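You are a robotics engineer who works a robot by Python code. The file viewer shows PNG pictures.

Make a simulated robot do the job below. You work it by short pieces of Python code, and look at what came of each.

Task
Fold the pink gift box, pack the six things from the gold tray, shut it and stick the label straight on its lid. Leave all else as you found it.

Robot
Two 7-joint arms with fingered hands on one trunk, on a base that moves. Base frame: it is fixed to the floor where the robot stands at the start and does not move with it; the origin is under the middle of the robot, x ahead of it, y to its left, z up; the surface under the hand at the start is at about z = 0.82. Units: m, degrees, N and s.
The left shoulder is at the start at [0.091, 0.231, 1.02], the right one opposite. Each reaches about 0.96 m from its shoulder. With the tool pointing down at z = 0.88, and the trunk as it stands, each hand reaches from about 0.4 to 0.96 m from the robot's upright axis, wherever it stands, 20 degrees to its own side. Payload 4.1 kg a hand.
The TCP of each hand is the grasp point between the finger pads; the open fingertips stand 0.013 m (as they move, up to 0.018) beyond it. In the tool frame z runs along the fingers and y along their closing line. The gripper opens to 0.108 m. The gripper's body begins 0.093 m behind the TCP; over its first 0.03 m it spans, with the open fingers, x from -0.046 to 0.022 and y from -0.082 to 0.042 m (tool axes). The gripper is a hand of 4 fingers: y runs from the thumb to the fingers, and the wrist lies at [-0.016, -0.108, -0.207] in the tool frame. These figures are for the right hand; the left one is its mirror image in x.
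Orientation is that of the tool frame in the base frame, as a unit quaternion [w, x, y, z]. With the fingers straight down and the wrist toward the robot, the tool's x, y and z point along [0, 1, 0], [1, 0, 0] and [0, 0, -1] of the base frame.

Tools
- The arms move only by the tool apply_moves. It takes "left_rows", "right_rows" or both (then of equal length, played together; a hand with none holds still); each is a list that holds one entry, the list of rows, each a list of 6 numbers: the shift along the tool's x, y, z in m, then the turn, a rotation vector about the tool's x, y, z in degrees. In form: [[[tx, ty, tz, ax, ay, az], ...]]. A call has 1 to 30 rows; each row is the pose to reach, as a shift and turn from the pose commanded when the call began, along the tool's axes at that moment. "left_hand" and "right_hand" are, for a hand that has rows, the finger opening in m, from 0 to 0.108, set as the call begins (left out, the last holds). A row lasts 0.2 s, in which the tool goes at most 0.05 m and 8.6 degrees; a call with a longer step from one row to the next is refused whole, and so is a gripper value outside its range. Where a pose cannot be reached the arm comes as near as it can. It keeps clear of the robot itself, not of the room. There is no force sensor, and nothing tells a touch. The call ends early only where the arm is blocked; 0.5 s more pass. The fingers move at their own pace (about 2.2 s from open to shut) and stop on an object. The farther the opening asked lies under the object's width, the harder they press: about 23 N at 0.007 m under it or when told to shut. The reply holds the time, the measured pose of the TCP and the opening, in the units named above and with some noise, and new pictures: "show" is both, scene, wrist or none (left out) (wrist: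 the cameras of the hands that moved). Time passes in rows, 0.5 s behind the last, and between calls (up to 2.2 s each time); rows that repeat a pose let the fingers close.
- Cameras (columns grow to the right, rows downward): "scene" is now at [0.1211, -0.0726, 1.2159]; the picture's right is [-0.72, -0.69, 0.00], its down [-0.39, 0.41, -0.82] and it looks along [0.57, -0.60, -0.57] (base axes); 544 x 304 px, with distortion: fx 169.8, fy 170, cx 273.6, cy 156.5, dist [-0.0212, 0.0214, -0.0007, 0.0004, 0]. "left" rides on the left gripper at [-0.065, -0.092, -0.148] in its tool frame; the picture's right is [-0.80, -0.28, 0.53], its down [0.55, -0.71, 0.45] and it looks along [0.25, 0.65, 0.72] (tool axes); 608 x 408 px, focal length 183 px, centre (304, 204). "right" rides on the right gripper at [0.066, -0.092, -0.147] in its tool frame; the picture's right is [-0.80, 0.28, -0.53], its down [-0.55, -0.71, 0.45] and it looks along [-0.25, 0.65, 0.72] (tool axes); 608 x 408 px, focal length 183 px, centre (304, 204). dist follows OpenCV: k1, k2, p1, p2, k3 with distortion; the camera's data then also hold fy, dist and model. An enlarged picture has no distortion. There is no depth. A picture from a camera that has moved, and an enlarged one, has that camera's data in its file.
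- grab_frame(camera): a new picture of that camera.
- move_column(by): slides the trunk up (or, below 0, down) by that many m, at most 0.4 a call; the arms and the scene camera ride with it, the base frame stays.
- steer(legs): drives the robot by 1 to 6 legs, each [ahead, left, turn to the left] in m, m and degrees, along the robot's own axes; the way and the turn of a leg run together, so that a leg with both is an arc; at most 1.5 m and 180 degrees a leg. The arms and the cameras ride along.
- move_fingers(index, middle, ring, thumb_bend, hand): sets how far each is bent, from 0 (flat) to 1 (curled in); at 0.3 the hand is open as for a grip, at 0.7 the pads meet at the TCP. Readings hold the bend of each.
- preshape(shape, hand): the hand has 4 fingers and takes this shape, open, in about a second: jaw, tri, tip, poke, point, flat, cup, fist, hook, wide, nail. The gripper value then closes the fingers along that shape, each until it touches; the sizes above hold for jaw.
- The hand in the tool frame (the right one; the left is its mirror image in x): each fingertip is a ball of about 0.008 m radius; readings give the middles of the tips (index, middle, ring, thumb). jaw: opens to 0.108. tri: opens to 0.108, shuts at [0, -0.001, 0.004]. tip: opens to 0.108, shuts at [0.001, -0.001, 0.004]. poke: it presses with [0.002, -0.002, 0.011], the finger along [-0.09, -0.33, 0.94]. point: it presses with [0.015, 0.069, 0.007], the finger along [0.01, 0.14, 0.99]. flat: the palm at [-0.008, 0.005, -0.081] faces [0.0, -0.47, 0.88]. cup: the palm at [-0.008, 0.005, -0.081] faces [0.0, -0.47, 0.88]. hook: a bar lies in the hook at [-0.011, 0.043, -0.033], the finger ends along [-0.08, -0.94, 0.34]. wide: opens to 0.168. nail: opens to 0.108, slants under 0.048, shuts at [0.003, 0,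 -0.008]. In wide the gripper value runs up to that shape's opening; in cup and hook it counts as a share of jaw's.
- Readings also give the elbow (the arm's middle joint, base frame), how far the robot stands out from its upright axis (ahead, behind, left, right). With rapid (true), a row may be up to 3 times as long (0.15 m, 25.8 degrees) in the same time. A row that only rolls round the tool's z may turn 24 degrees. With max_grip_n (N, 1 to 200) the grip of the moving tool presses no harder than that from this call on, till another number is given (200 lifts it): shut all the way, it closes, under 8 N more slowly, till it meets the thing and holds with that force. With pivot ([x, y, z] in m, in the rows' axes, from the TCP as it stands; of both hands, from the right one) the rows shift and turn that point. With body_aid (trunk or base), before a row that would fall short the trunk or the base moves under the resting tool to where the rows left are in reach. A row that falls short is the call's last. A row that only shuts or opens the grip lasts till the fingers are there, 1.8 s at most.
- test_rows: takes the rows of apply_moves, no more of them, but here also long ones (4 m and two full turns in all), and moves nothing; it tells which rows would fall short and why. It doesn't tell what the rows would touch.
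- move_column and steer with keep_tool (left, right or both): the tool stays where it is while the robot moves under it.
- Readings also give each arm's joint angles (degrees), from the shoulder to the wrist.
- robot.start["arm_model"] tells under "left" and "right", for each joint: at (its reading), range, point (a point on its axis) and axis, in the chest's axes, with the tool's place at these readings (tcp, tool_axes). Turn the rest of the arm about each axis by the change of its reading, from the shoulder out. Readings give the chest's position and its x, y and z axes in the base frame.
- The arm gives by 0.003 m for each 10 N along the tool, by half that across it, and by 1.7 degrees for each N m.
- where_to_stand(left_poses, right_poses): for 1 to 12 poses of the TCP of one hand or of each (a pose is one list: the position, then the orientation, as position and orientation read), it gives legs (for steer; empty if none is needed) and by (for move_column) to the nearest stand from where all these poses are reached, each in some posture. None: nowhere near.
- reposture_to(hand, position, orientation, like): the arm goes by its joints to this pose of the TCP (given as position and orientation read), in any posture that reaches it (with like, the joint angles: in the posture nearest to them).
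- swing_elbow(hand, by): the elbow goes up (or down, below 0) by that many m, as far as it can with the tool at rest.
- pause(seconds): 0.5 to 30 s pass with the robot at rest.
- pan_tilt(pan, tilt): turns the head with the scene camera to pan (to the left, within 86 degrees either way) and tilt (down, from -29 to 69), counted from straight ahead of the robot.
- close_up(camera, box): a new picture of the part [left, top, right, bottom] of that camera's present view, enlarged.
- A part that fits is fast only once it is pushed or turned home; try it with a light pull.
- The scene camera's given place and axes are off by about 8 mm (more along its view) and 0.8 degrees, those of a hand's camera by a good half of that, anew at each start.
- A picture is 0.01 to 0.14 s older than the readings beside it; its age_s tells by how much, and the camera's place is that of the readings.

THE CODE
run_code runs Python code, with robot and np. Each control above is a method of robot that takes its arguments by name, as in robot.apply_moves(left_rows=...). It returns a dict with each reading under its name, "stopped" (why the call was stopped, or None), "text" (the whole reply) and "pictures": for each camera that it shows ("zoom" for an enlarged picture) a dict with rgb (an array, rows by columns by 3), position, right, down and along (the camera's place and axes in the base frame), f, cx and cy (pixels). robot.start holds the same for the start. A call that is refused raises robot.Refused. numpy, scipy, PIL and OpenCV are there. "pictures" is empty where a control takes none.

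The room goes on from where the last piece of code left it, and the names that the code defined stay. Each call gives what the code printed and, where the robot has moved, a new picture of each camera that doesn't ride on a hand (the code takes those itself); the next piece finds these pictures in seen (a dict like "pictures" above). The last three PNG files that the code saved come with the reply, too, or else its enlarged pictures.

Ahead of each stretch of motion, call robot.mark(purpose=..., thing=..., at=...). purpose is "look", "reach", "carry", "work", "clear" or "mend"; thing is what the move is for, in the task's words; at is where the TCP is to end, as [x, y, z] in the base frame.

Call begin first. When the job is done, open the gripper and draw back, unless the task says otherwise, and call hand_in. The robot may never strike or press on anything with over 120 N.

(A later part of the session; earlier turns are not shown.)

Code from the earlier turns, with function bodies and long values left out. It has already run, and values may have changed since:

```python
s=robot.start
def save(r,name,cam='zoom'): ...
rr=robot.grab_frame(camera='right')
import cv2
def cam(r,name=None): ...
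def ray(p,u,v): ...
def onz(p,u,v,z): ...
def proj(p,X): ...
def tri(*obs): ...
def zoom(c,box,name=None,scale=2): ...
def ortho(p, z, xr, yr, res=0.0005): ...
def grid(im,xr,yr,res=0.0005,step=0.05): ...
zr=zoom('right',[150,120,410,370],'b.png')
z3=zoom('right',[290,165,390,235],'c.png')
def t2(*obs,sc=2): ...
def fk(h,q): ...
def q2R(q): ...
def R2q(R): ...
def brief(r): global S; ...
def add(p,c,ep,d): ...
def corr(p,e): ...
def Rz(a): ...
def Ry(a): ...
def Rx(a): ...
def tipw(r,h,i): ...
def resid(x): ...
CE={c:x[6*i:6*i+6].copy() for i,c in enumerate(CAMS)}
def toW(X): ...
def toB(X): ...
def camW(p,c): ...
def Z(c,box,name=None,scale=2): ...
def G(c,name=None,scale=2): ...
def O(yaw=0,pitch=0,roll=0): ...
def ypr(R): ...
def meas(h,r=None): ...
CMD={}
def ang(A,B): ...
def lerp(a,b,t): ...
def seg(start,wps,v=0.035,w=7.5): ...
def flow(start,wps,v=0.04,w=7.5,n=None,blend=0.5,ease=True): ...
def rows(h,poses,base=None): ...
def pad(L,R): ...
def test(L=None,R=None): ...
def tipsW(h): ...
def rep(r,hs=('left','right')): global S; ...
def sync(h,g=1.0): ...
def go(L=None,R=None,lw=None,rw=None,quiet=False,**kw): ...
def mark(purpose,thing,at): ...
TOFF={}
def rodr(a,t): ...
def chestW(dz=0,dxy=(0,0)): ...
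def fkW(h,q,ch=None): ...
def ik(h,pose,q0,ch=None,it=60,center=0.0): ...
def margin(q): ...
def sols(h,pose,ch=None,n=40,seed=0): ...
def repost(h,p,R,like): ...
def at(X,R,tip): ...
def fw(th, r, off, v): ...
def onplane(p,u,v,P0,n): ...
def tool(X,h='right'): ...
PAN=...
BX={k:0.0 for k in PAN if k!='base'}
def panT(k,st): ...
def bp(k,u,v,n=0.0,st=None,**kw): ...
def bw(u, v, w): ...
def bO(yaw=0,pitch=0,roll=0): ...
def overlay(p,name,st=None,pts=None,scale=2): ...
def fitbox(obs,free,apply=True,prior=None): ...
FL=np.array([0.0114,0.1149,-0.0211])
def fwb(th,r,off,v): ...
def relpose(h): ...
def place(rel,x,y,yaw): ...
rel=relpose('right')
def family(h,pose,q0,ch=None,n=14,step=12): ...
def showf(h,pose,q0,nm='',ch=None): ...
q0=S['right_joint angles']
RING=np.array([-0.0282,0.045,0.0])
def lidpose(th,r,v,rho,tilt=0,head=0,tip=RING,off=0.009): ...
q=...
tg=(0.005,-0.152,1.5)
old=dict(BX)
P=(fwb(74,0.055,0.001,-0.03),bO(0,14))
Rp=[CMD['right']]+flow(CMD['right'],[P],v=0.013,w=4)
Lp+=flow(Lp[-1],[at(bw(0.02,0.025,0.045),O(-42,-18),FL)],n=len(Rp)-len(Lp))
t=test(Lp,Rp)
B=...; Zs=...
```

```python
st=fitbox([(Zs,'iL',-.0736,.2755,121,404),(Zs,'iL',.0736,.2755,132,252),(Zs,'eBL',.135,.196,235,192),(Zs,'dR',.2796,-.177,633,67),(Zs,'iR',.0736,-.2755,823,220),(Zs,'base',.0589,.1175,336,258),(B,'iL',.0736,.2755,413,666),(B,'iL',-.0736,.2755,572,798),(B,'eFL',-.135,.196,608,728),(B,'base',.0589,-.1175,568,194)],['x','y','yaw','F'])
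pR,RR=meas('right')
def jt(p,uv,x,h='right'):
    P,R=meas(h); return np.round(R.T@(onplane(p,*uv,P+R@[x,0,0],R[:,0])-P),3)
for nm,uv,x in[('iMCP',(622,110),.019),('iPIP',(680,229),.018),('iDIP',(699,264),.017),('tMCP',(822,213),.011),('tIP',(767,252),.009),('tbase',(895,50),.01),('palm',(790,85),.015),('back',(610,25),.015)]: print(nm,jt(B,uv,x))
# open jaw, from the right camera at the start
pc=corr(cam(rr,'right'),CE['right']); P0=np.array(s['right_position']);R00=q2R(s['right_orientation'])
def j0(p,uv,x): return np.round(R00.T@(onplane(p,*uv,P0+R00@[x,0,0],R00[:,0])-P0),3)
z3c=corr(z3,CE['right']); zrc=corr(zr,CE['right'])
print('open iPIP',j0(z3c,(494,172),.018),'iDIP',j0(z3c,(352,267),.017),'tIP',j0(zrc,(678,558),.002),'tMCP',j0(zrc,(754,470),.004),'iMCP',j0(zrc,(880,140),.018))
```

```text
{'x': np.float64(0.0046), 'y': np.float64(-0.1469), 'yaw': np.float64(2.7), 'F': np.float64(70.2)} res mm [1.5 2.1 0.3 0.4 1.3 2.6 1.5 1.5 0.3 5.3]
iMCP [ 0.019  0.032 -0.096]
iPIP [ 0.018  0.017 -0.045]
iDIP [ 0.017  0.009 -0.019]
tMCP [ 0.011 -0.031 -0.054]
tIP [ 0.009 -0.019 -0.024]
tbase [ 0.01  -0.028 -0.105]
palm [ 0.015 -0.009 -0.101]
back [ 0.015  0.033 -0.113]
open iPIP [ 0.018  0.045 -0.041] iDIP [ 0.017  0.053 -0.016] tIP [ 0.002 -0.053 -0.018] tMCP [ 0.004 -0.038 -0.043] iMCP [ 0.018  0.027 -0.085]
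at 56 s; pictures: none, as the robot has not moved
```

```python
def jawtips(w):
    y=w/2+0.0075; f=w/0.108
    return np.array([[0.0088,y,0.004],[-0.0098,y,0.004],[-0.028,y,0.0],[0.001-0.008*f,-y,0.003]])
FLATL=np.array([[-0.014,0.104,-0.0254],[0.012,0.115,-0.021],[0.035,0.1055,-0.026],[-0.0146,0.0535,-0.03]])
def chain(a,b,L,side):
    d=np.linalg.norm(b-a); bul=np.sqrt(max(L*L-d*d,0))*0.42; t=(b-a)/d; n=np.array([0,t[2],-t[1]])*side
    return [a+(b-a)*s_+n*bul*4*s_*(1-s_) for s_ in np.linspace(0,1,9)]
def spheres(h,pose,tips):
    m=np.array([1,1,1.]) if h=='right' else np.array([-1,1,1.]); T=np.array(tips)*m; out=[]
    for i,(x,L) in enumerate([(0.008,0.097),(-0.011,0.099),(-0.030,0.094)]):
        for j,P in enumerate(chain(np.array([x,0.029,-0.087]),T[i],L,1)): out.append(('imr'[i]+str(j),P,0.0105-0.0025*j/8))
    ty=T[3][1]
    mcp=np.array([-0.002,-0.028+0.17*min(ty+0.009,0),-0.051]) if ty<0.01 else np.array([0.008,0.003,-0.056])
    for j,s_ in enumerate(np.linspace(0,1,4)): out.append(('tb%d'%j,np.array([-0.002,-0.027,-0.10])*(1-s_)+mcp*s_,[.017,.017,.016,.012][j]))
    for j,P in enumerate(chain(mcp,T[3],0.058,-1)[2::2]): out.append(('t%d'%j,P,0.0105-0.0008*j))
    for x in(0.004,-0.013,-0.031):
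        for y,z,r_ in[(0.022,-0.10,0.018),(0.0,-0.112,0.019),(-0.022,-0.125,0.021)]: out.append(('palm',np.array([x,y,z]),r_))
    out+=[('neck',np.array([-0.016,-0.048,-0.137]),0.034),('flange',np.array([-0.016,-0.072,-0.162]),0.043),('wrist',np.array([-0.016,-0.108,-0.207]),0.058),('cam',np.array([0.070,-0.099,-0.155]),0.022),('stalk',np.array([0.04,-0.09,-0.165]),0.014)]
    return [(n,pose[0]+pose[1]@(P*m),r_) for n,P,r_ in out]
def pdist(P,k,st):
    R,t=panT(k,st); Q=(P-t)@R; poly=np.array(PAN[k][3]); c=poly.astype(np.float32).reshape(-1,1,2)*1000
    d=np.array([-cv2.pointPolygonTest(c,(float(q[0]*1000),float(q[1]*1000)),True)/1000 for q in Q])
    return np.hypot(np.maximum(d,0),Q[:,2]+0.001)-0.001, Q[:,2]
def clear(sp,st=None,lim=0.012,skip=(),**kw):
    st=dict(st or BX); st.update(kw); P=np.array([a[1] for a in sp]); r_=np.array([a[2] for a in sp]); out=[]
    for k in PAN:
        if k in skip: continue
        d,n=pdist(P,k,st); d=d-r_; i=d.argmin()
        if d[i]<lim: out.append('%s~%s%s%.0f'%(k,sp[i][0],'(in)' if n[i]>0 else '(out)',d[i]*1000))
    ont=(P[:,0]>-0.18)&(P[:,1]>-0.262)&((P[:,0]+0.18)*0.738+(P[:,1]+0.135)*0.674>-0.005)
    d=np.where(ont,P[:,2]-r_,1); i=d.argmin()
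    if d[i]<lim: out.append('table~%s %.0f'%(sp[i][0],d[i]*1000))
    return ' '.join(out)
def hh(a,b):
    A=np.array([x[1] for x in a]);B_=np.array([x[1] for x in b]); D=np.linalg.norm(A[:,None]-B_[None],axis=2)-np.array([x[2] for x in a])[:,None]-np.array([x[2] for x in b])[None]
    i,j=np.unravel_index(D.argmin(),D.shape); return '%s/%s %.0f'%(a[i][0],b[j][0],D[i,j]*1000)
BX['F']=58
FL=FLATL[1]
for u0,hd,pt in[(0.015,-30,-8),(0.02,-45,-8),(0.03,-30,-15),(0.01,-55,-5)]:
    LH=at(bw(u0,-0.02,0.008),bO(hd,pt),FL); sp=spheres('left',LH,FLATL)
    print(u0,hd,pt,[(th,clear(sp,B=th,lim=0.004,skip=('base',))) for th in(115,125,135)])
RG=jawtips(0.04)[2]
for th,rho,tilt,head in[(0,0,10,15),(30,15,8,12),(60,35,6,8),(90,62,6,8),(115,85,6,5),(135,100,6,5)]:
    P=lidpose(th,0.10,-0.10,rho,tilt,head,RG); sp=spheres('right',P,jawtips(0.04)); print(th,clear(sp,B=th),'|',hh(sp,spheres('left',LH,FLATL)))
```

```text
0.015 -30 -8 [(115, 'table~m8 0'), (125, 'table~m8 0'), (135, 'lid~neck(in)-2 tuck~wrist(in)-34 table~m8 0')]
0.02 -45 -8 [(115, 'table~m8 0'), (125, 'lid~flange(in)2 tuck~wrist(in)-22 table~m8 0'), (135, 'lid~flange(in)-28 tuck~flange(in)-42 dL~flange(in)-18 table~m8 0')]
0.03 -30 -15 [(115, 'table~m8 0'), (125, 'lid~flange(in)-2 tuck~wrist(in)-36 table~m8 0'), (135, 'lid~neck(out)-34 tuck~flange(out)-32 table~m8 0')]
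0.01 -55 -5 [(115, 'table~m8 0'), (125, 'lid~flange(in)1 tuck~wrist(in)-6 dL~flange(in)1 table~m8 0'), (135, 'lid~flange(in)-31 tuck~flange(in)-27 dL~flange(in)-29 table~m8 0')]
0 lid~r8(out)-1 dR~i2(out)1 eBR~r1(out)0 table~r6 -23 | r8/r8 171
30 lid~r8(out)-1 dR~r7(out)3 eBR~r1(out)5 | r8/r8 165
60 lid~r8(out)-1 dR~r7(out)3 eBR~r1(out)11 | r8/r8 151
90 lid~r8(out)-1 dR~r7(out)3 eBR~r2(out)11 | r8/m8 130
115 lid~r8(out)-1 dR~r7(out)3 | r8/m8 108
135 lid~r8(out)-1 dR~r7(out)3 | r8/i8 88
at 56 s; pictures: none, as the robot has not moved
```

```python
def check(h,path,tips,lim=0.008,every=1,**kw):
    for i,P in enumerate(path):
        if i%every==0 or i==len(path)-1:
            c=clear(spheres(h,P,tips),lim=lim,**kw)
            if c: print('  ',h[0],i,c)
p,R=CMD['right']
Rp=[CMD['right']]*3+flow(CMD['right'],[(p-R[:,2]*0.06,R),((-0.06,-0.26,0.14),O(-12,-2)),((0.10,-0.36,0.09),O(-60,-38)),lidpose(0,0.115,-0.235,5,12,16,RG,off=0.018),lidpose(0,0.112,-0.138,3,10,15,RG,off=0.016)],v=0.035)
LH=at(bw(0.015,-0.02,-0.005),bO(-30,-8),FL)
Lp=[CMD['left']]*11+flow(CMD['left'],[at(bw(0.015,-0.015,0.035),bO(-31,-9),FL),LH],v=0.012)
print(len(Rp),len(Lp)); check('right',Rp[5:],jawtips(0.04)); check('left',Lp[-1:],FLATL)
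Lp,Rp=pad(Lp,Rp); print([hh(spheres('right',a,jawtips(0.04)),spheres('left',b,FLATL)) for a,b in list(zip(Rp,Lp))[::3]])
t=test(Lp[:30],Rp[:30])
```

```text
26 22
   r 18 dR~i8(out)7
   r 19 dR~i8(out)5
   r 20 dR~i8(out)5
   l 0 base~i8(out)-9 F~tb3(in)5 table~m8 -13
['i6/i5 50', 'cam/cam 53', 'cam/cam 48', 'cam/wrist 114', 't3/i8 159', 't3/i8 182', 't3/i8 221', 'r8/m8 254', 'r8/m8 204']
right hand would fall short: row 20, 21, 22, 23, 24, 25, 26 (row 20: joint 4 at its end (1 is at the shoulder); short by 0.021 m and 8.0 degrees; the last pose is in reach with the trunk moved by -0.1 m; with body_aid the robot looks for a place from which the rows are in reach)
left fingertips at the last pose, as now bent (base frame): [[0.517, -0.762, 0.822], [0.541, -0.748, 0.816], [0.548, -0.725, 0.822], [0.478, -0.734, 0.833]]
right fingertips at the last pose, as now bent (base frame): [[0.739, -0.892, 0.833], [0.722, -0.886, 0.831], [0.704, -0.882, 0.83], [0.731, -0.888, 0.845]]
at 56 s; pictures: scene
```

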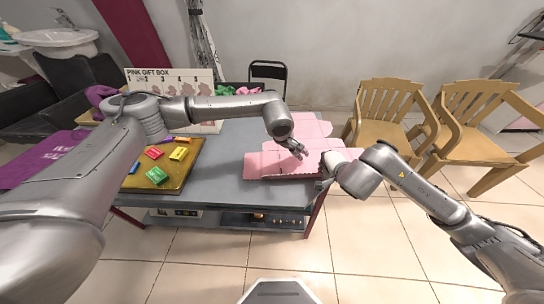

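```python
for r_,rho,tilt,head in[(0.125,15,12,25),(0.13,20,12,30),(0.115,25,12,22),(0.12,25,20,25),(0.135,15,10,35)]:
    print(r_,rho,tilt,head)
    for v in(-0.225,-0.14):
        P=lidpose(0,r_,v,rho,tilt,head,RG,off=0.013+0.037*np.sin(np.radians(rho))*0.8)
        q,e,pts=ik('right',P,[60,45,-70,50,-56,55,-80],it=150)
        print('   ',np.round(q),round(e,4),clear(spheres('right',P,jawtips(0.04))))
```

```text
0.125 15 12 25
    [  69.   40. -147.   27.   55.   61. -134.] 0.0735 
    [  56.   36.  -60.   19.  -44.   56. -110.] 0.0001 dR~i8(out)2
0.13 20 12 30
    [  62.   38. -133.   18.   43.   56. -132.] 0.0003 
    [  50.   39.  -55.   31.  -45.   45. -108.] 0.0003 dR~i8(out)2
0.115 25 12 22
    [  62.   39. -135.   18.   46.   60. -142.] 0.0003 
    [  49.   40.  -53.   32.  -44.   48. -119.] 0.0 dR~i8(out)1
0.12 25 20 25
    [  52.   42.  -56.   23.  -45.   51. -117.] 0.0001 
    [  51.   44.  -59.   41.  -52.   40. -103.] 0.0001 dR~i8(out)2 eBR~palm(out)10
0.135 15 10 35
    [  63.   38. -139.   18.   49.   56. -126.] 0.0003 
    [  51.   39.  -56.   31.  -44.   45. -101.] 0.0002 dR~i8(out)3 eBR~palm(in)11
at 56 s; pictures: none, as the robot has not moved
```

```python
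Rp=[CMD['right']]*3+flow(CMD['right'],[(p-R[:,2]*0.06,R),((-0.06,-0.26,0.14),O(-12,-2)),((0.10,-0.35,0.10),O(-65,-30)),lidpose(0,0.12,-0.215,25,24,25,RG,off=-0.02),lidpose(0,0.12,-0.205,25,21,25,RG,off=0.03),lidpose(0,0.12,-0.14,25,20,25,RG,off=0.026)],v=0.033)
Lp=[CMD['left']]*11+flow(CMD['left'],[at(bw(0.015,-0.015,0.035),bO(-31,-9),FL),LH],v=0.012)
print(len(Rp),len(Lp)); check('right',Rp[5:],jawtips(0.04))
t=test(Lp,Rp)
if 'short' not in t['text']:
    mark('reach','pink gift box lid and back wall',Rp[-1][0])
    go(Lp,Rp,rw=0.04); print(tipsW('right'),tipsW('left'))
    Zs=Z('scene',[240,100,390,205]); overlay(Zs,'a.png'); A=G('right'); overlay(A,'b.png'); B=G('left'); overlay(B,'c.png')
```

```text
28 22
   r 21 dR~i8(out)3
   r 22 dR~i8(out)2
every row is in reach
left fingertips at the last pose, as now bent (base frame): [[0.517, -0.762, 0.822], [0.541, -0.748, 0.816], [0.548, -0.725, 0.822], [0.478, -0.734, 0.833]]
right fingertips at the last pose, as now bent (base frame): [[0.736, -0.897, 0.833], [0.721, -0.887, 0.825], [0.706, -0.881, 0.818], [0.725, -0.889, 0.842]]
t 62.9 stopped None chest z 1.1911
  l [-0.0878 -0.1223 -0.005 ] [-27.2  -5.6   0. ] err mm [1.  0.9 4.8] deg 2.4 w 0.0 flat [0.0, 0.0, 0.0, 0.3]
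     tips [[-0.014, 0.1039, -0.0254], [0.0121, 0.1181, -0.024], [0.0369, 0.1082, -0.0295], [-0.0146, 0.0535, -0.03]] q [74.7, 22.5, -80.2, 96.2, -133.4, 68.6, -111.7] elb [-0.15  0.26  0.3 ]
  r [ 0.2267 -0.2792  0.0113] [-114.7  -80.8   22.7] err mm [ 0.5  0.8 -0.5] deg 0.4 w 0.0397 jaw [0.55, 0.56, 0.55, 0.55]
     tips [[0.0087, 0.0277, 0.0033], [-0.0094, 0.0268, 0.0044], [-0.0282, 0.0286, 0.0005], [-0.0024, -0.0282, 0.0024]] q [41.8, 28.5, -1.7, 39.6, -109.3, 59.1, -98.9] elb [-0.25 -0.4   0.15]
[[ 0.2433 -0.2881 -0.0111]
 [ 0.2284 -0.2799 -0.0174]
 [ 0.2113 -0.2766 -0.0257]
 [ 0.2179 -0.2676  0.0357]] [[-0.0001 -0.1833  0.0101]
 [ 0.0243 -0.1665  0.0073]
 [ 0.0274 -0.1402  0.0137]
 [-0.0446 -0.161   0.0196]]
at 63 s; pictures: scene, a.png, b.png, c.png
```

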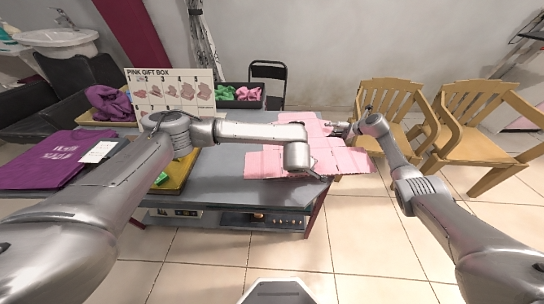

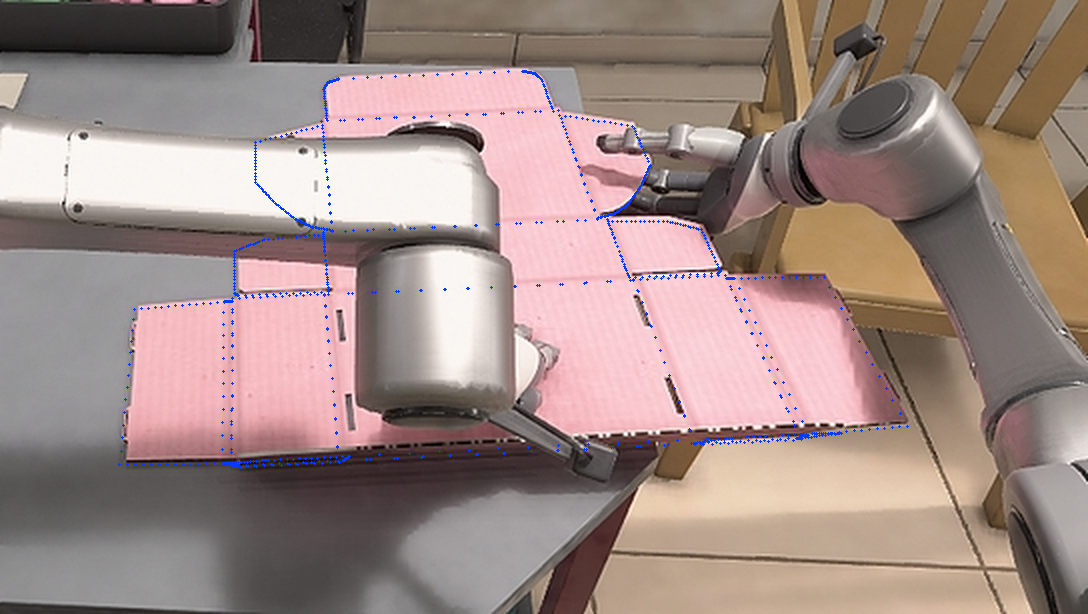

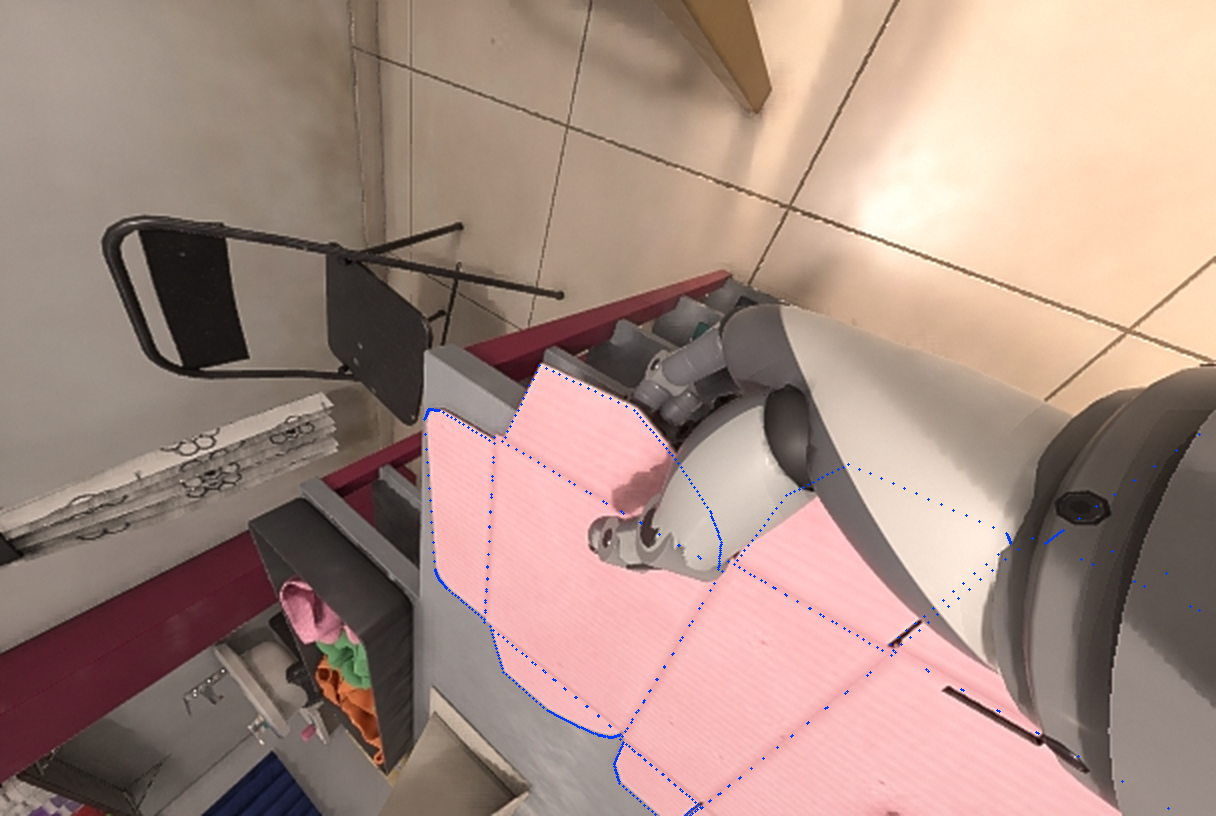

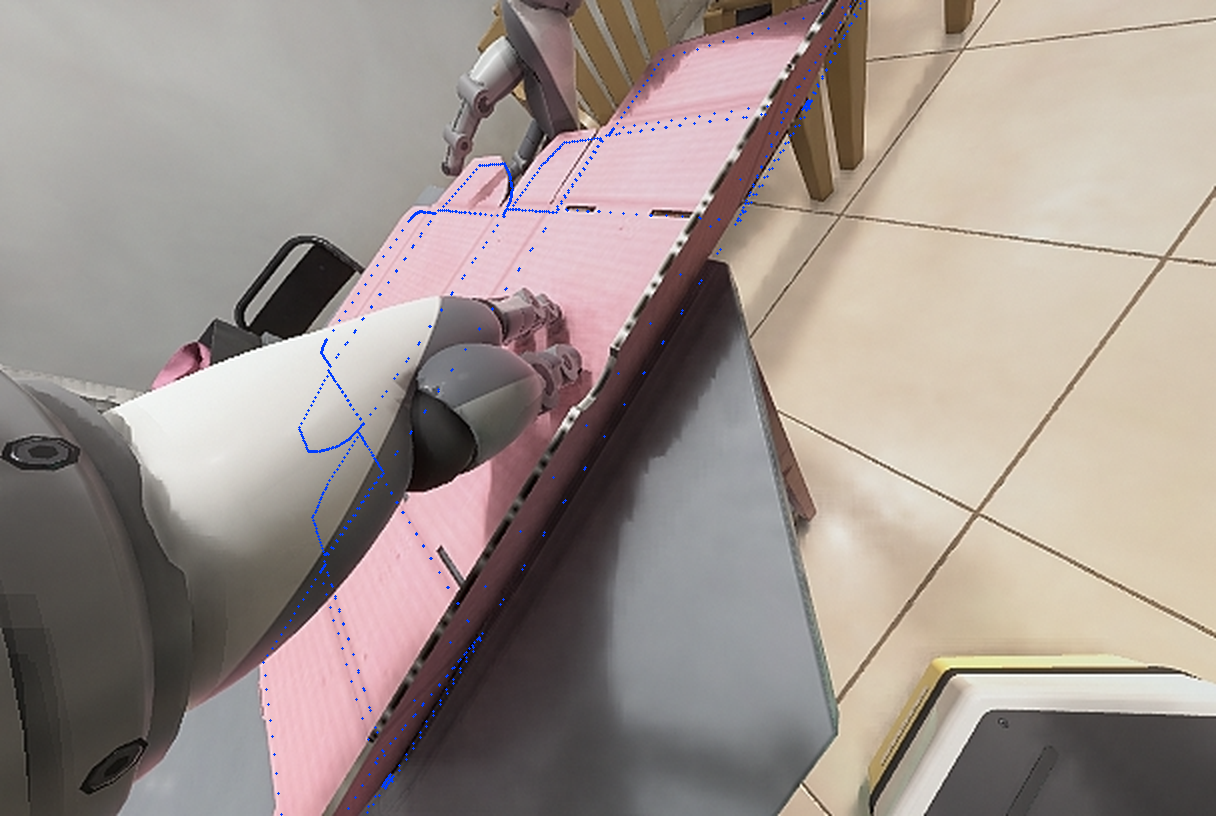

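```python
BX['x']+=0.002
K=np.array([[0,.12,-.14,25,20,25,.026],[8,.12,-.135,25,17,24,.02],[20,.112,-.108,27,11,18,.012],[35,.104,-.099,30,7,12,.009],[60,.10,-.098,42,6,8,.009],[90,.10,-.098,64,6,6,.009],[115,.10,-.098,84,6,5,.009],[135,.10,-.098,100,6,5,.009],[145,.10,-.098,108,6,5,.009]])
def LP(th):
    k=[np.interp(th,K[:,0],K[:,j]) for j in range(7)]; return lidpose(th,k[1],k[2],k[3],k[4],k[5],RG,off=k[6])
ths=[3,8,14,21,29,38,47,56,65,74,83,90]
Rp=[LP(a) for a in ths]
for a,P in zip(ths,Rp): print(a,clear(spheres('right',P,jawtips(0.04)),B=a,lim=0.006))
t=test(None,Rp+[LP(a) for a in(99,108,117,126,135)])
if 'short' not in t['text']:
    mark('work','pink gift box back wall',Rp[-1][0])
    go(None,Rp); BX['B']=90
    Zs=Z('scene',[230,80,400,205]); overlay(Zs,'a.png'); A=G('right'); overlay(A,'b.png'); B=G('left'); overlay(B,'c.png')
```

```text
3 dR~i8(out)2
8 dR~i8(out)1
14 dR~i8(out)-0 eBR~palm(in)5
21 lid~i8(out)-1 dR~i8(out)-1 eBR~palm(in)4
29 lid~r8(out)0 dR~i2(out)2
38 lid~r8(out)-1 dR~i1(out)4
47 lid~r8(out)-1 dR~r7(out)4
56 lid~r8(out)-1 dR~r7(out)4
65 lid~r8(out)-1 dR~r7(out)4
74 lid~r8(out)-1 dR~r7(out)4
83 lid~r8(out)-1 dR~r7(out)4
90 lid~r8(out)-1 dR~r7(out)4
right hand would fall short: row 17 (row 17: joint 7 at its end (1 is at the shoulder); short by 0.023 m and 9.0 degrees; another posture of the arm reaches the last pose; with body_aid the robot looks for a place from which the rows are in reach)
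right fingertips at the last pose, as now bent (base frame): [[0.528, -0.826, 0.935], [0.532, -0.825, 0.918], [0.535, -0.828, 0.899], [0.477, -0.814, 0.916]]
at 63 s; pictures: scene
```

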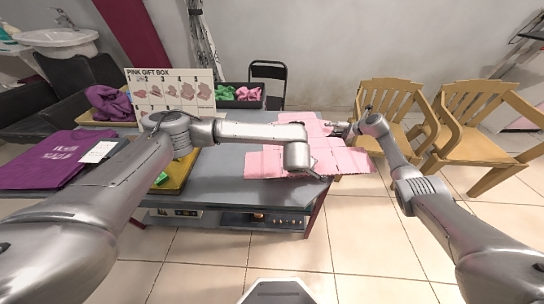

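```python
mark('work','pink gift box back wall',Rp[-1][0])
go(None,Rp); BX['B']=90
Zs=Z('scene',[230,80,400,205]); overlay(Zs,'a.png'); A=G('right'); overlay(A,'b.png'); B=G('left'); overlay(B,'c.png')
```

```text
t 65.8 stopped None chest z 1.1901
  l [-0.0886 -0.1235 -0.0037] [-27.1  -4.9  -0.1] err mm [ 0.2 -0.2  6.1] deg 3.1 w 0.0 flat [0.0, 0.0, 0.0, 0.3]
     tips [[-0.014, 0.1039, -0.0254], [0.0121, 0.1145, -0.022], [0.0356, 0.1058, -0.0264], [-0.0146, 0.0535, -0.03]] q [74.8, 22.7, -80.2, 96.8, -134.1, 68.7, -110.9] elb [-0.15  0.26  0.29]
  r [ 0.0874 -0.2421  0.1402] [-100.1  -95.4   63.3] err mm [ 0.  -0.8  0.9] deg 0.3 w 0.0388 jaw [0.55, 0.56, 0.56, 0.55]
     tips [[0.009, 0.0279, 0.0053], [-0.0104, 0.0271, 0.0029], [-0.0276, 0.0274, -0.0002], [-0.0024, -0.0282, 0.0024]] q [22.8, 25.4, 9.4, 75.3, -90.8, 63.7, -136.0] elb [-0.35 -0.41  0.07]
at 66 s; pictures: scene, a.png, b.png, c.png
```

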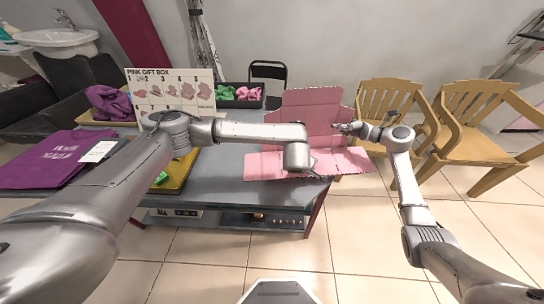

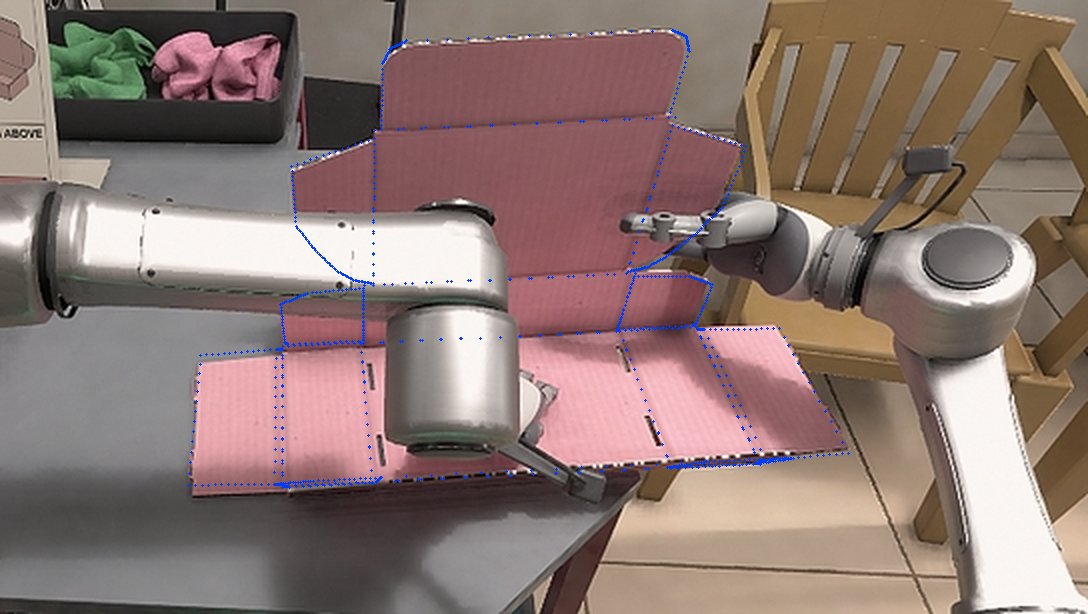

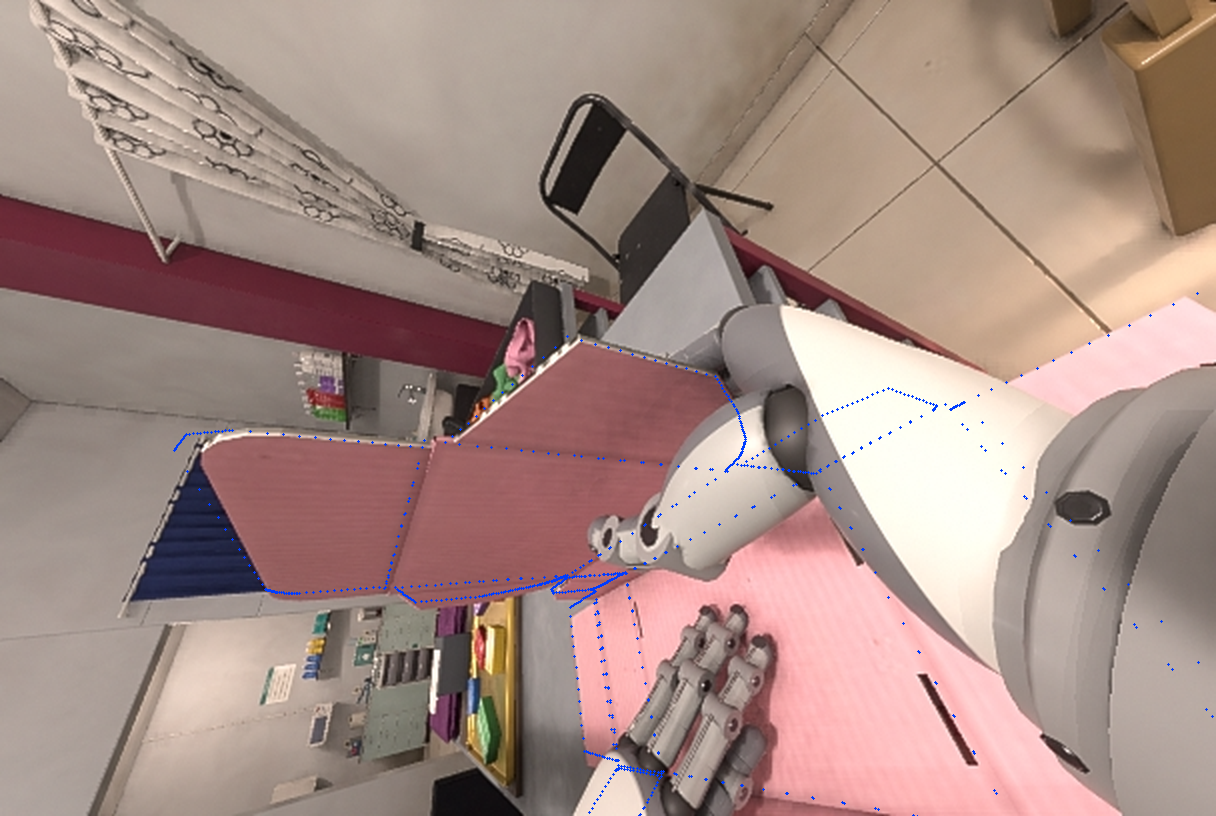

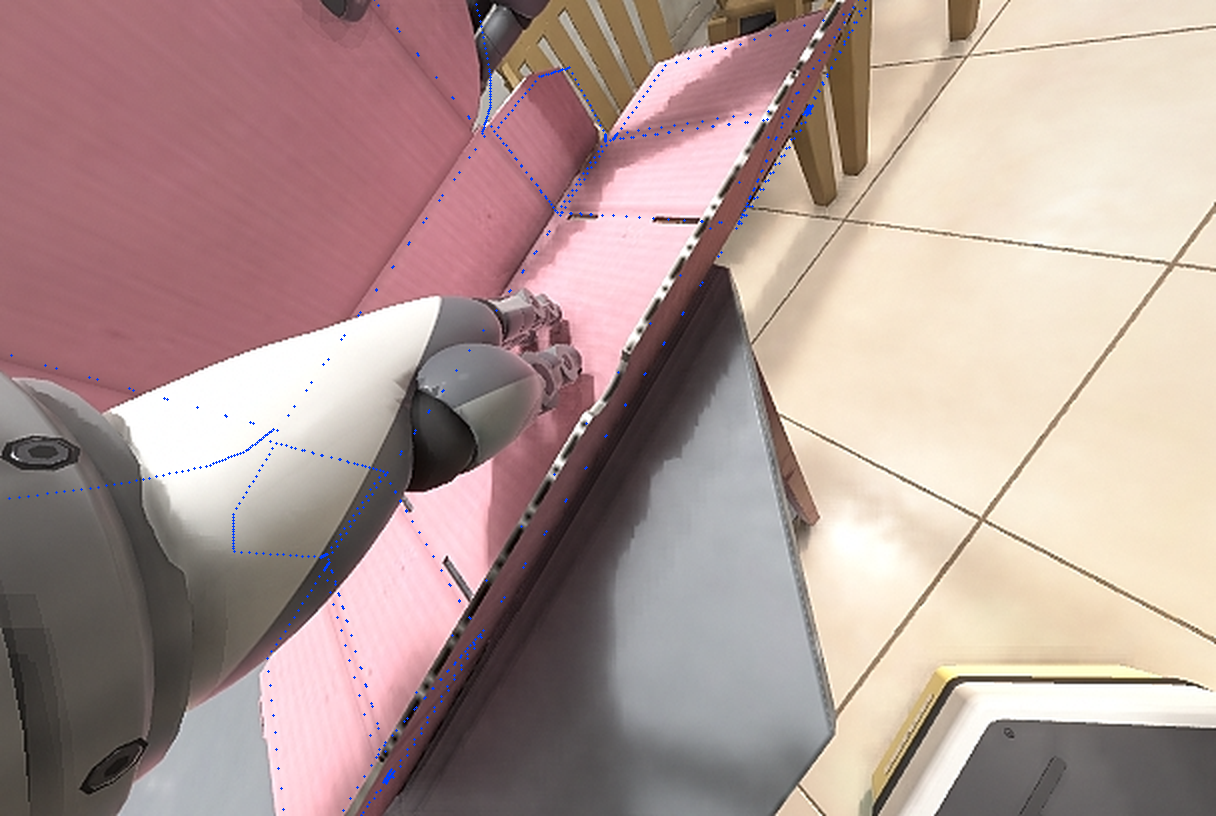

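```python
def armsph(h,q,ch=None):
    p,R,pts,axs=fkW(h,q,ch); w=pts[5]+R@TOFF[h]; a=axs[5]; el=pts[3]
    sg=1 if h=='left' else -1
    out=[('w%d'%i,w+a*d*sg,0.036) for i,d in enumerate((-0.012,0.02,0.055,0.075))]
    f=-axs[4] if axs[4]@(w-el)<0 else axs[4]
    out+=[('fa%d'%i,w+a*0.06*sg*max(0,1-d/0.3)-f*d,0.034) for i,d in enumerate(np.arange(0.04,0.36,0.04))]
    return out
pts=np.array([x[1] for h in('left','right') for x in armsph(h,S[h+'_joint angles'])])
st=fitbox([(Zs,'iL',-.0736,.2755,192,495),(Zs,'iL',.0736,.2755,198,363),(Zs,'iR',.0736,-.2755,781,325),(Zs,'iR',-.0736,-.2755,850,451),(Zs,'lid',.308,.113,376,131),(Zs,'lid',.308,-.113,671,117),(Zs,'B',.153,-.121,635,271),(Zs,'eBL',.135,.196,281,306),(Zs,'tuck',.376,0,535,36),(B,'B',.153,-.121,482,130)],['x','y','yaw','B','lid','tuck'])
overlay(Zs,'a.png',pts=pts)
spL=spheres('left',meas('left'),S['left_fingertips']); spL=[x for x in spL if x[0]!='wrist']+armsph('left',S['left_joint angles'])
for th in(115,120,125,130,135,140): print(th,clear(spL,B=th,lid=0,tuck=0,lim=0.01,skip=('base',)))
```

```text
{'x': np.float64(0.0024), 'y': np.float64(-0.1485), 'yaw': np.float64(3.9), 'B': np.float64(84.2), 'lid': np.float64(6.9), 'tuck': np.float64(-2.9)} res mm [0.6 1.3 3.3 0.7 1.5 1.7 2.8 1.1 2.3 3.2]
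115 F~tb2(in)8 table~m8 0
120 F~tb2(in)8 tuck~w3(in)-9 table~m8 0
125 F~tb2(in)8 tuck~w3(in)-32 table~m8 0
130 F~tb2(in)8 tuck~w2(out)-29 table~m8 0
135 F~tb2(in)8 lid~flange(in)5 tuck~w1(in)-23 table~m8 0
140 F~tb2(in)8 lid~neck(in)-14 tuck~flange(in)-32 table~m8 0
at 66 s; pictures: a.png
```

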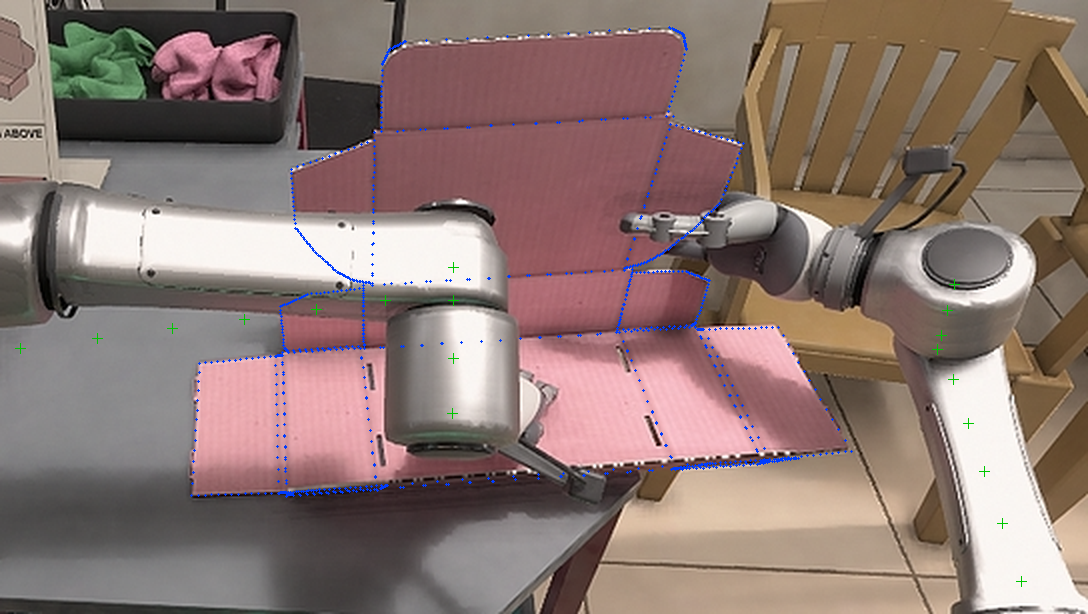

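```python
def armsph(h,q,ch=None):
    p,R,pts,axs=fkW(h,q,ch); w=pts[5]+R@TOFF[h]; a=axs[5]*(1 if h=='left' else -1); el=pts[3]
    out=[('w%d'%i,w+a*d,0.036) for i,d in enumerate((-0.012,0.02,0.05,0.072))]
    f=-axs[4] if axs[4]@(w-el)<0 else axs[4]
    out+=[('fa%d'%i,w+a*0.07*min(1,(0.36-d)/0.12)-f*d,0.03 if d<.22 else 0.045) for i,d in enumerate(np.arange(0.04,0.36,0.04))]
    return out
def full(h,pose,tips,q0=None):
    q,e,pts=ik(h,pose,q0 if q0 is not None else S[h+'_joint angles'],it=100)
    return [x for x in spheres(h,pose,tips) if x[0]!='wrist']+armsph(h,q),q,e
X0=CMD['left'][0]+CMD['left'][1]@FL
for hd,pt in[(-20,0),(-12,2),(-5,4)]:
    P=at(X0+[0,0,0.012],O(hd,pt+2.5),FL); sp,q,e=full('left',P,FLATL)
    print(hd,pt,np.round(q),round(e,4),[(th,clear(sp,B=th,lid=0,tuck=0,lim=0.0,skip=('base',))) for th in(125,130,135,140)])
for rho in(90,100):
  for tilt in(6,16):
    for head in(-10,5,20):
        P=lidpose(140,0.10,-0.098,rho,tilt,head,RG); sp,q,e=full('right',P,jawtips(0.04))
        print(rho,tilt,head,np.round(q),round(e,4),clear(sp,B=140,lid=0,tuck=0,lim=0.003),'|',hh(sp,spL))
```

```text
-20 0 [  73.   19.  -82.  100. -147.   75.  -97.] 0.0002 [(125, 'F~tb1(in)-11 table~m8 -1'), (130, 'F~tb1(in)-11 tuck~w3(in)-9 table~m8 -1'), (135, 'F~tb1(in)-11 tuck~w3(out)-18 table~m8 -1'), (140, 'F~tb1(in)-11 tuck~w2(out)-14 table~m8 -1')]
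-12 2 [  73.   14.  -82.   98. -150.   82.  -89.] 0.0 [(125, 'F~tb1(out)-17 table~m8 -1'), (130, 'F~tb1(out)-17 table~m8 -1'), (135, 'F~tb1(out)-17 tuck~w3(in)-6 table~m8 -1'), (140, 'F~tb1(out)-17 tuck~w2(in)-6 table~m8 -1')]
-5 4 [  72.   10.  -82.   95. -153.   88.  -84.] 0.0001 [(125, 'F~tb2(out)-13 table~m8 -1'), (130, 'F~tb2(out)-13 table~m8 -1'), (135, 'F~tb2(out)-13 tuck~fa1(in)-2 table~m8 -1'), (140, 'F~tb2(out)-13 tuck~w3(out)-3 table~m8 -1')]
90 6 -10 [   9.   21.   13.   88.  -85.   63. -170.] 0.0 lid~r8(out)-1 dR~tb1(in)-15 | t3/i3 69
90 6 5 [  10.   11.   21.   81.  -81.   70. -172.] 0.0027 lid~t3(in)-3 dR~tb2(in)0 | r8/i7 72
90 6 20 [  13.    4.   29.   75.  -76.   75. -172.] 0.0027 lid~t3(in)-3 dR~r5(out)-4 eFR~neck(in)-1 eBR~r3(in)1 iR~flange(in)1 | r8/i7 72
90 16 -10 [   4.   18.   13.   95.  -91.   53. -167.] 0.0 lid~r8(out)-1 dR~tb0(in)-5 | t3/i3 60
90 16 5 [   4.   12.   16.   90.  -81.   55. -170.] 0.0001 lid~t3(in)-5 dR~r3(out)-5 eFR~neck(in)-4 | t3/i3 68
90 16 20 [   5.    6.   19.   84.  -73.   57. -170.] 0.0 lid~t3(in)-7 dR~r5(out)-8 eFR~neck(in)-23 | r8/i7 72
100 6 -10 [  11.    9.   26.   86.  -90.   74. -172.] 0.0546 lid~r8(out)-1 dR~tb1(in)-2 | t3/i3 65
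100 6 5 [  17.   -1.   41.   77.  -90.   86. -172.] 0.0574 lid~r8(out)-1 dR~r7(out)3 | r8/i7 72
100 6 20 [  23.   -6.   53.   68.  -90.   94. -172.] 0.0509 lid~r8(out)-1 dR~r4(out)-2 eFR~neck(in)-3 eBR~r3(out)-0 sR~palm(in)-1 tR~neck(in)-4 iR~flange(in)-18 | r8/i7 72
100 16 -10 [   6.    5.   24.   92.  -90.   62. -172.] 0.0552 lid~r8(out)-1 dR~palm(out)-7 eFR~neck(in)2 | t3/i3 56
100 16 5 [  13.   -5.   39.   85.  -90.   75. -172.] 0.0523 lid~r8(out)-1 dR~r3(out)-4 eFR~neck(in)-17 | t3/i3 64
100 16 20 [  19.  -11.   51.   77.  -89.   84. -172.] 0.039 lid~r7(out)-1 dR~r4(out)-7 eFR~neck(in)-25 sR~neck(in)-3 tR~palm(in)-3 iR~neck(in)-3 | r8/i7 72
at 66 s; pictures: none, as the robot has not moved
```

```python
RG2=jawtips(0.065)[2]
K2=np.array([[90,.10,-.098,64,6,6,0],[105,.099,-.098,73,8,5,.5],[120,.098,-.098,80,10,4,1],[140,.097,-.098,86,12,3,1],[150,.097,-.098,87,12,3,1]])
def LP2(th):
    k=[np.interp(th,K2[:,0],K2[:,j]) for j in range(7)]; return lidpose(th,k[1],k[2],k[3],k[4],k[5],RG*(1-k[6])+RG2*k[6],off=0.009)
ths=[94,100,107,114,121,128,134,138,140]
Rp=[LP2(a) for a in ths]
Lp=flow(CMD['left'],[at(X0+[-0.001,0,0.001],O(-14,0),FL)],n=5)
for a,P in zip(ths[2::2],Rp[2::2]): print(a,clear(spheres('right',P,jawtips(0.065)),B=a,lid=0,lim=0.004),hh(spheres('right',P,jawtips(0.065)),spheres('left',Lp[-1],FLATL)))
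t=test(Lp,Rp)
if 'short' not in t['text']:
    mark('work','pink gift box back wall',Rp[-1][0])
    go(Lp,Rp,rw=0.065); BX.update(B=135,lid=0)
    Zs=Z('scene',[230,80,400,205]); overlay(Zs,'a.png'); A=G('right'); overlay(A,'b.png'); B=G('left'); overlay(B,'c.png')
```

```text
107 lid~r8(out)3 dR~r3(out)1 t3/palm 103
121 lid~r8(out)-1 dR~r3(out)-5 t3/palm 77
134 lid~r8(out)-1 dR~r3(out)-6 t3/palm 60
140 lid~r8(out)-1 dR~r3(out)-7 t3/palm 54
every row is in reach
left fingertips at the last pose, as now bent (base frame): [[0.52, -0.767, 0.822], [0.539, -0.748, 0.817], [0.541, -0.722, 0.822], [0.473, -0.748, 0.826]]
right fingertips at the last pose, as now bent (base frame): [[0.52, -0.821, 0.929], [0.519, -0.821, 0.91], [0.516, -0.824, 0.892], [0.466, -0.806, 0.922]]
t 68.0 stopped None chest z 1.1904
  l [-0.0949 -0.1488 -0.0202] [-13.7   2.5  -0.2] err mm [0.2 1.2 4.8] deg 2.5 w 0.0 flat [0.0, 0.0, 0.0, 0.3]
     tips [[-0.014, 0.1039, -0.0254], [0.0102, 0.1154, -0.0223], [0.0356, 0.1058, -0.0264], [-0.0146, 0.0535, -0.03]] q [72.8, 15.6, -81.1, 97.7, -147.9, 80.4, -92.1] elb [-0.15  0.21  0.27]
  r [-0.0158 -0.2431  0.1039] [-126.6 -118.3   85.3] err mm [ 1.5 -1.8  1.6] deg 0.4 w 0.0659 jaw [0.46, 0.46, 0.45, 0.45]
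     tips [[0.0086, 0.0405, 0.0051], [-0.0101, 0.0397, 0.0036], [-0.0273, 0.0427, -0.0003], [-0.0036, -0.0404, 0.0027]] q [5.5, 14.3, 15.9, 89.8, -83.7, 58.9, -164.9] elb [-0.47 -0.35  0.01]
at 68 s; pictures: scene, a.png, b.png, c.png
```

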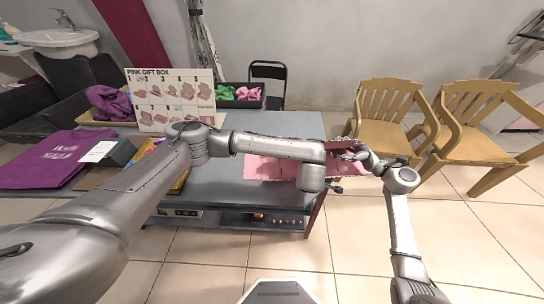

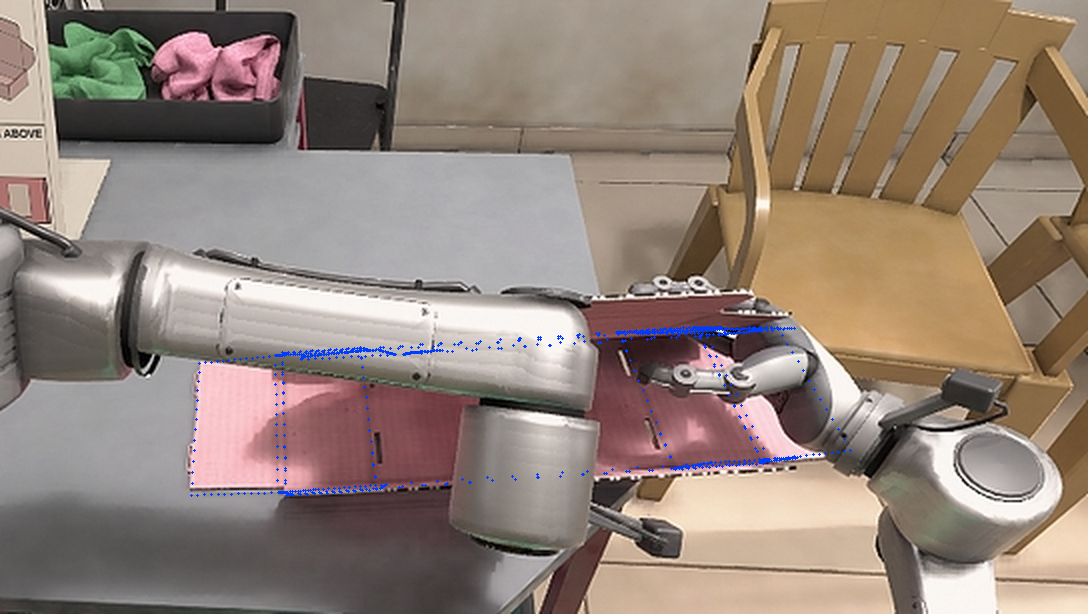

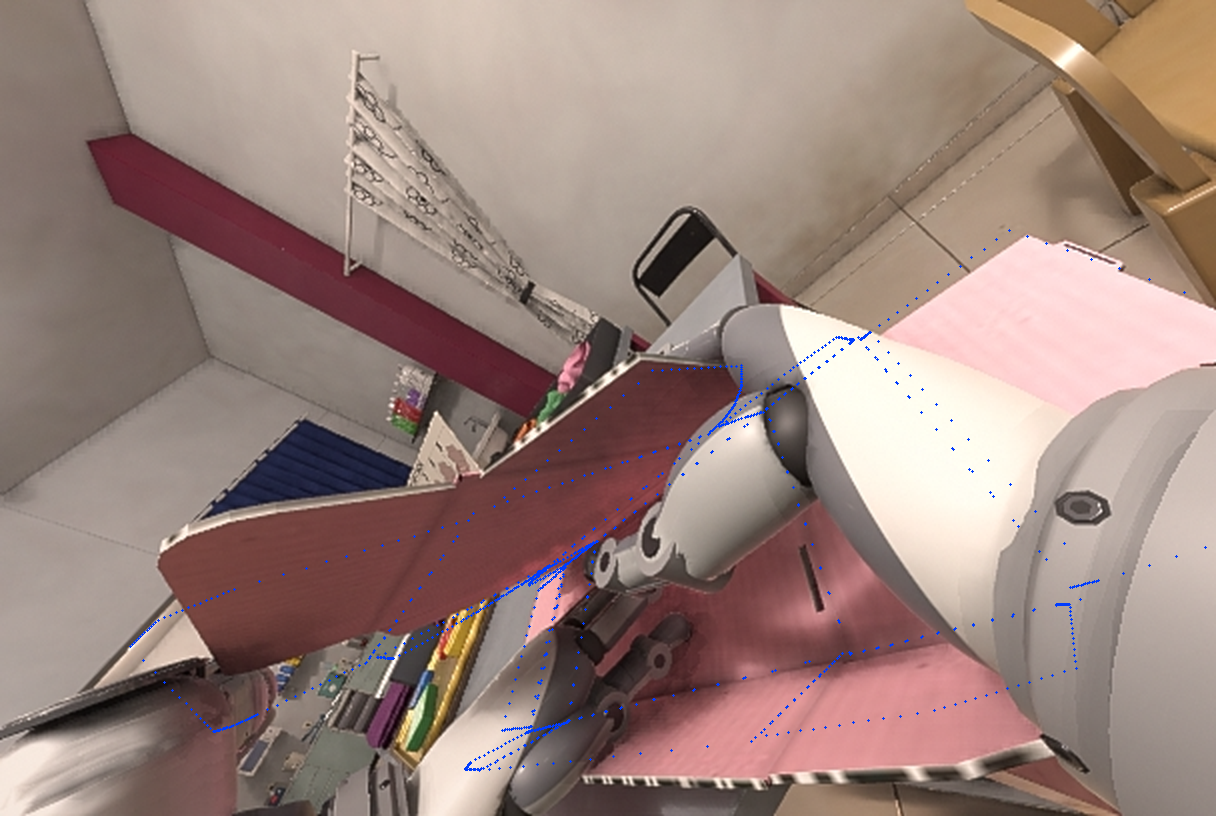

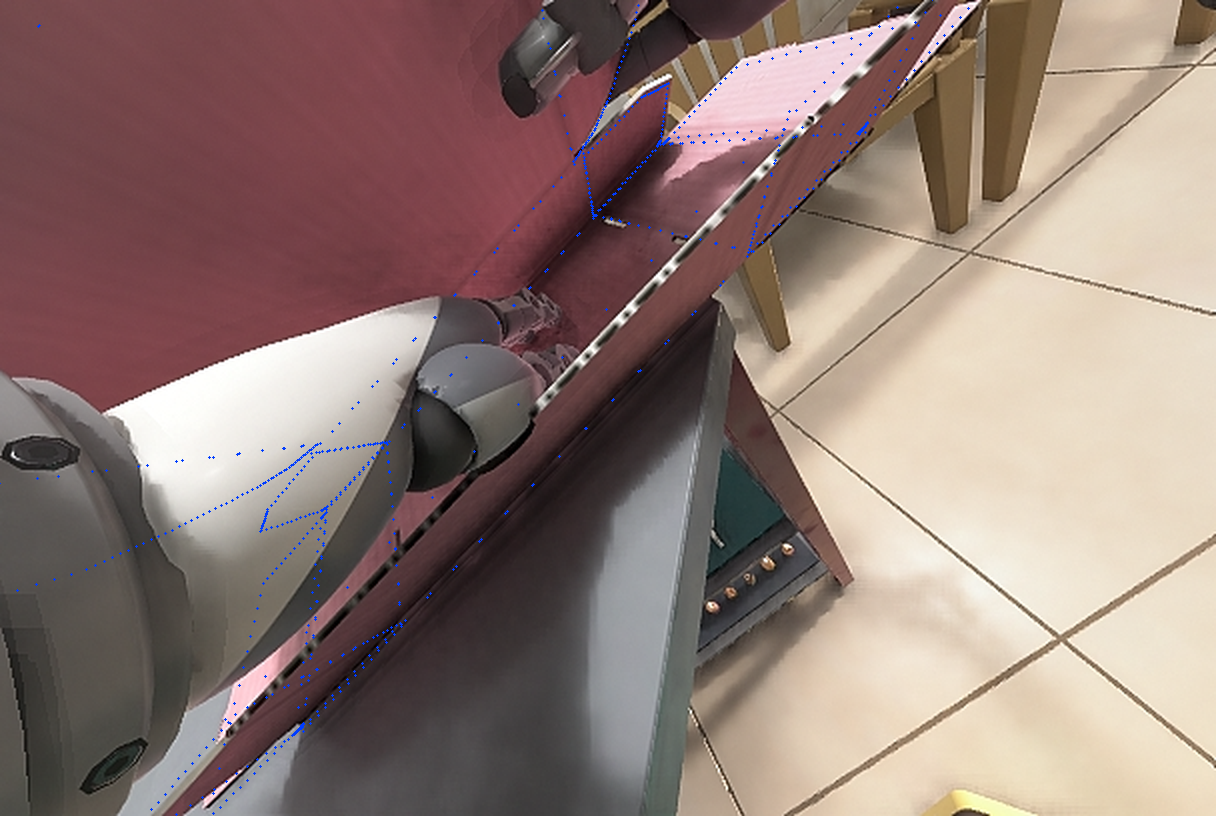

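```python
Rp=[LP2(a) for a in(144,147,147,141,131,120,109,98)]+[lidpose(a,0.10,-0.098,rho,6,hd,RG2) for a,rho,hd in[(87,61,7),(76,54,8),(65,48,10),(55,44,12),(48,42,13)]]
Lp=[CMD['left']]*5+flow(CMD['left'],[at(X0+[0,0,0.001],O(-30,-10),FL)],n=6)
t=test(Lp,Rp)
if 'short' not in t['text']:
    mark('work','pink gift box back wall',Rp[-1][0])
    go(Lp,Rp); BX.update(B=62,lid=0,tuck=0)
    Zs=Z('scene',[230,80,400,205]); overlay(Zs,'a.png'); A=G('right'); overlay(A,'b.png'); B=G('left'); overlay(B,'c.png')
```

```text
every row is in reach
left fingertips at the last pose, as now bent (base frame): [[0.517, -0.761, 0.824], [0.54, -0.749, 0.818], [0.55, -0.725, 0.823], [0.479, -0.731, 0.836]]
right fingertips at the last pose, as now bent (base frame): [[0.698, -0.847, 0.914], [0.684, -0.842, 0.902], [0.672, -0.841, 0.889], [0.637, -0.832, 0.966]]
t 71.2 stopped None chest z 1.1904
  l [-0.0839 -0.1182  0.0015] [-29.9  -6.9   0.2] err mm [ 2.9 -0.1  6.2] deg 3.1 w 0.0 flat [0.0, 0.01, 0.0, 0.3]
     tips [[-0.014, 0.1039, -0.0254], [0.0106, 0.1144, -0.0212], [0.0356, 0.1058, -0.0264], [-0.0146, 0.0535, -0.03]] q [75.6, 23.5, -80.2, 95.3, -130.0, 67.0, -116.1] elb [-0.14  0.26  0.31]
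  r [ 0.1569 -0.2372  0.1185] [-103.3  -95.8   40.5] err mm [ 0.5  1.2 -0.2] deg 0.4 w 0.0658 jaw [0.46, 0.46, 0.46, 0.46]
     tips [[0.0086, 0.0405, 0.0051], [-0.0101, 0.0397, 0.0036], [-0.028, 0.0407, -0.0005], [-0.0036, -0.0404, 0.0027]] q [34.0, 27.7, 4.3, 58.4, -94.6, 67.6, -118.3] elb [-0.29 -0.41  0.11]
at 71 s; pictures: scene, a.png, b.png, c.png
```

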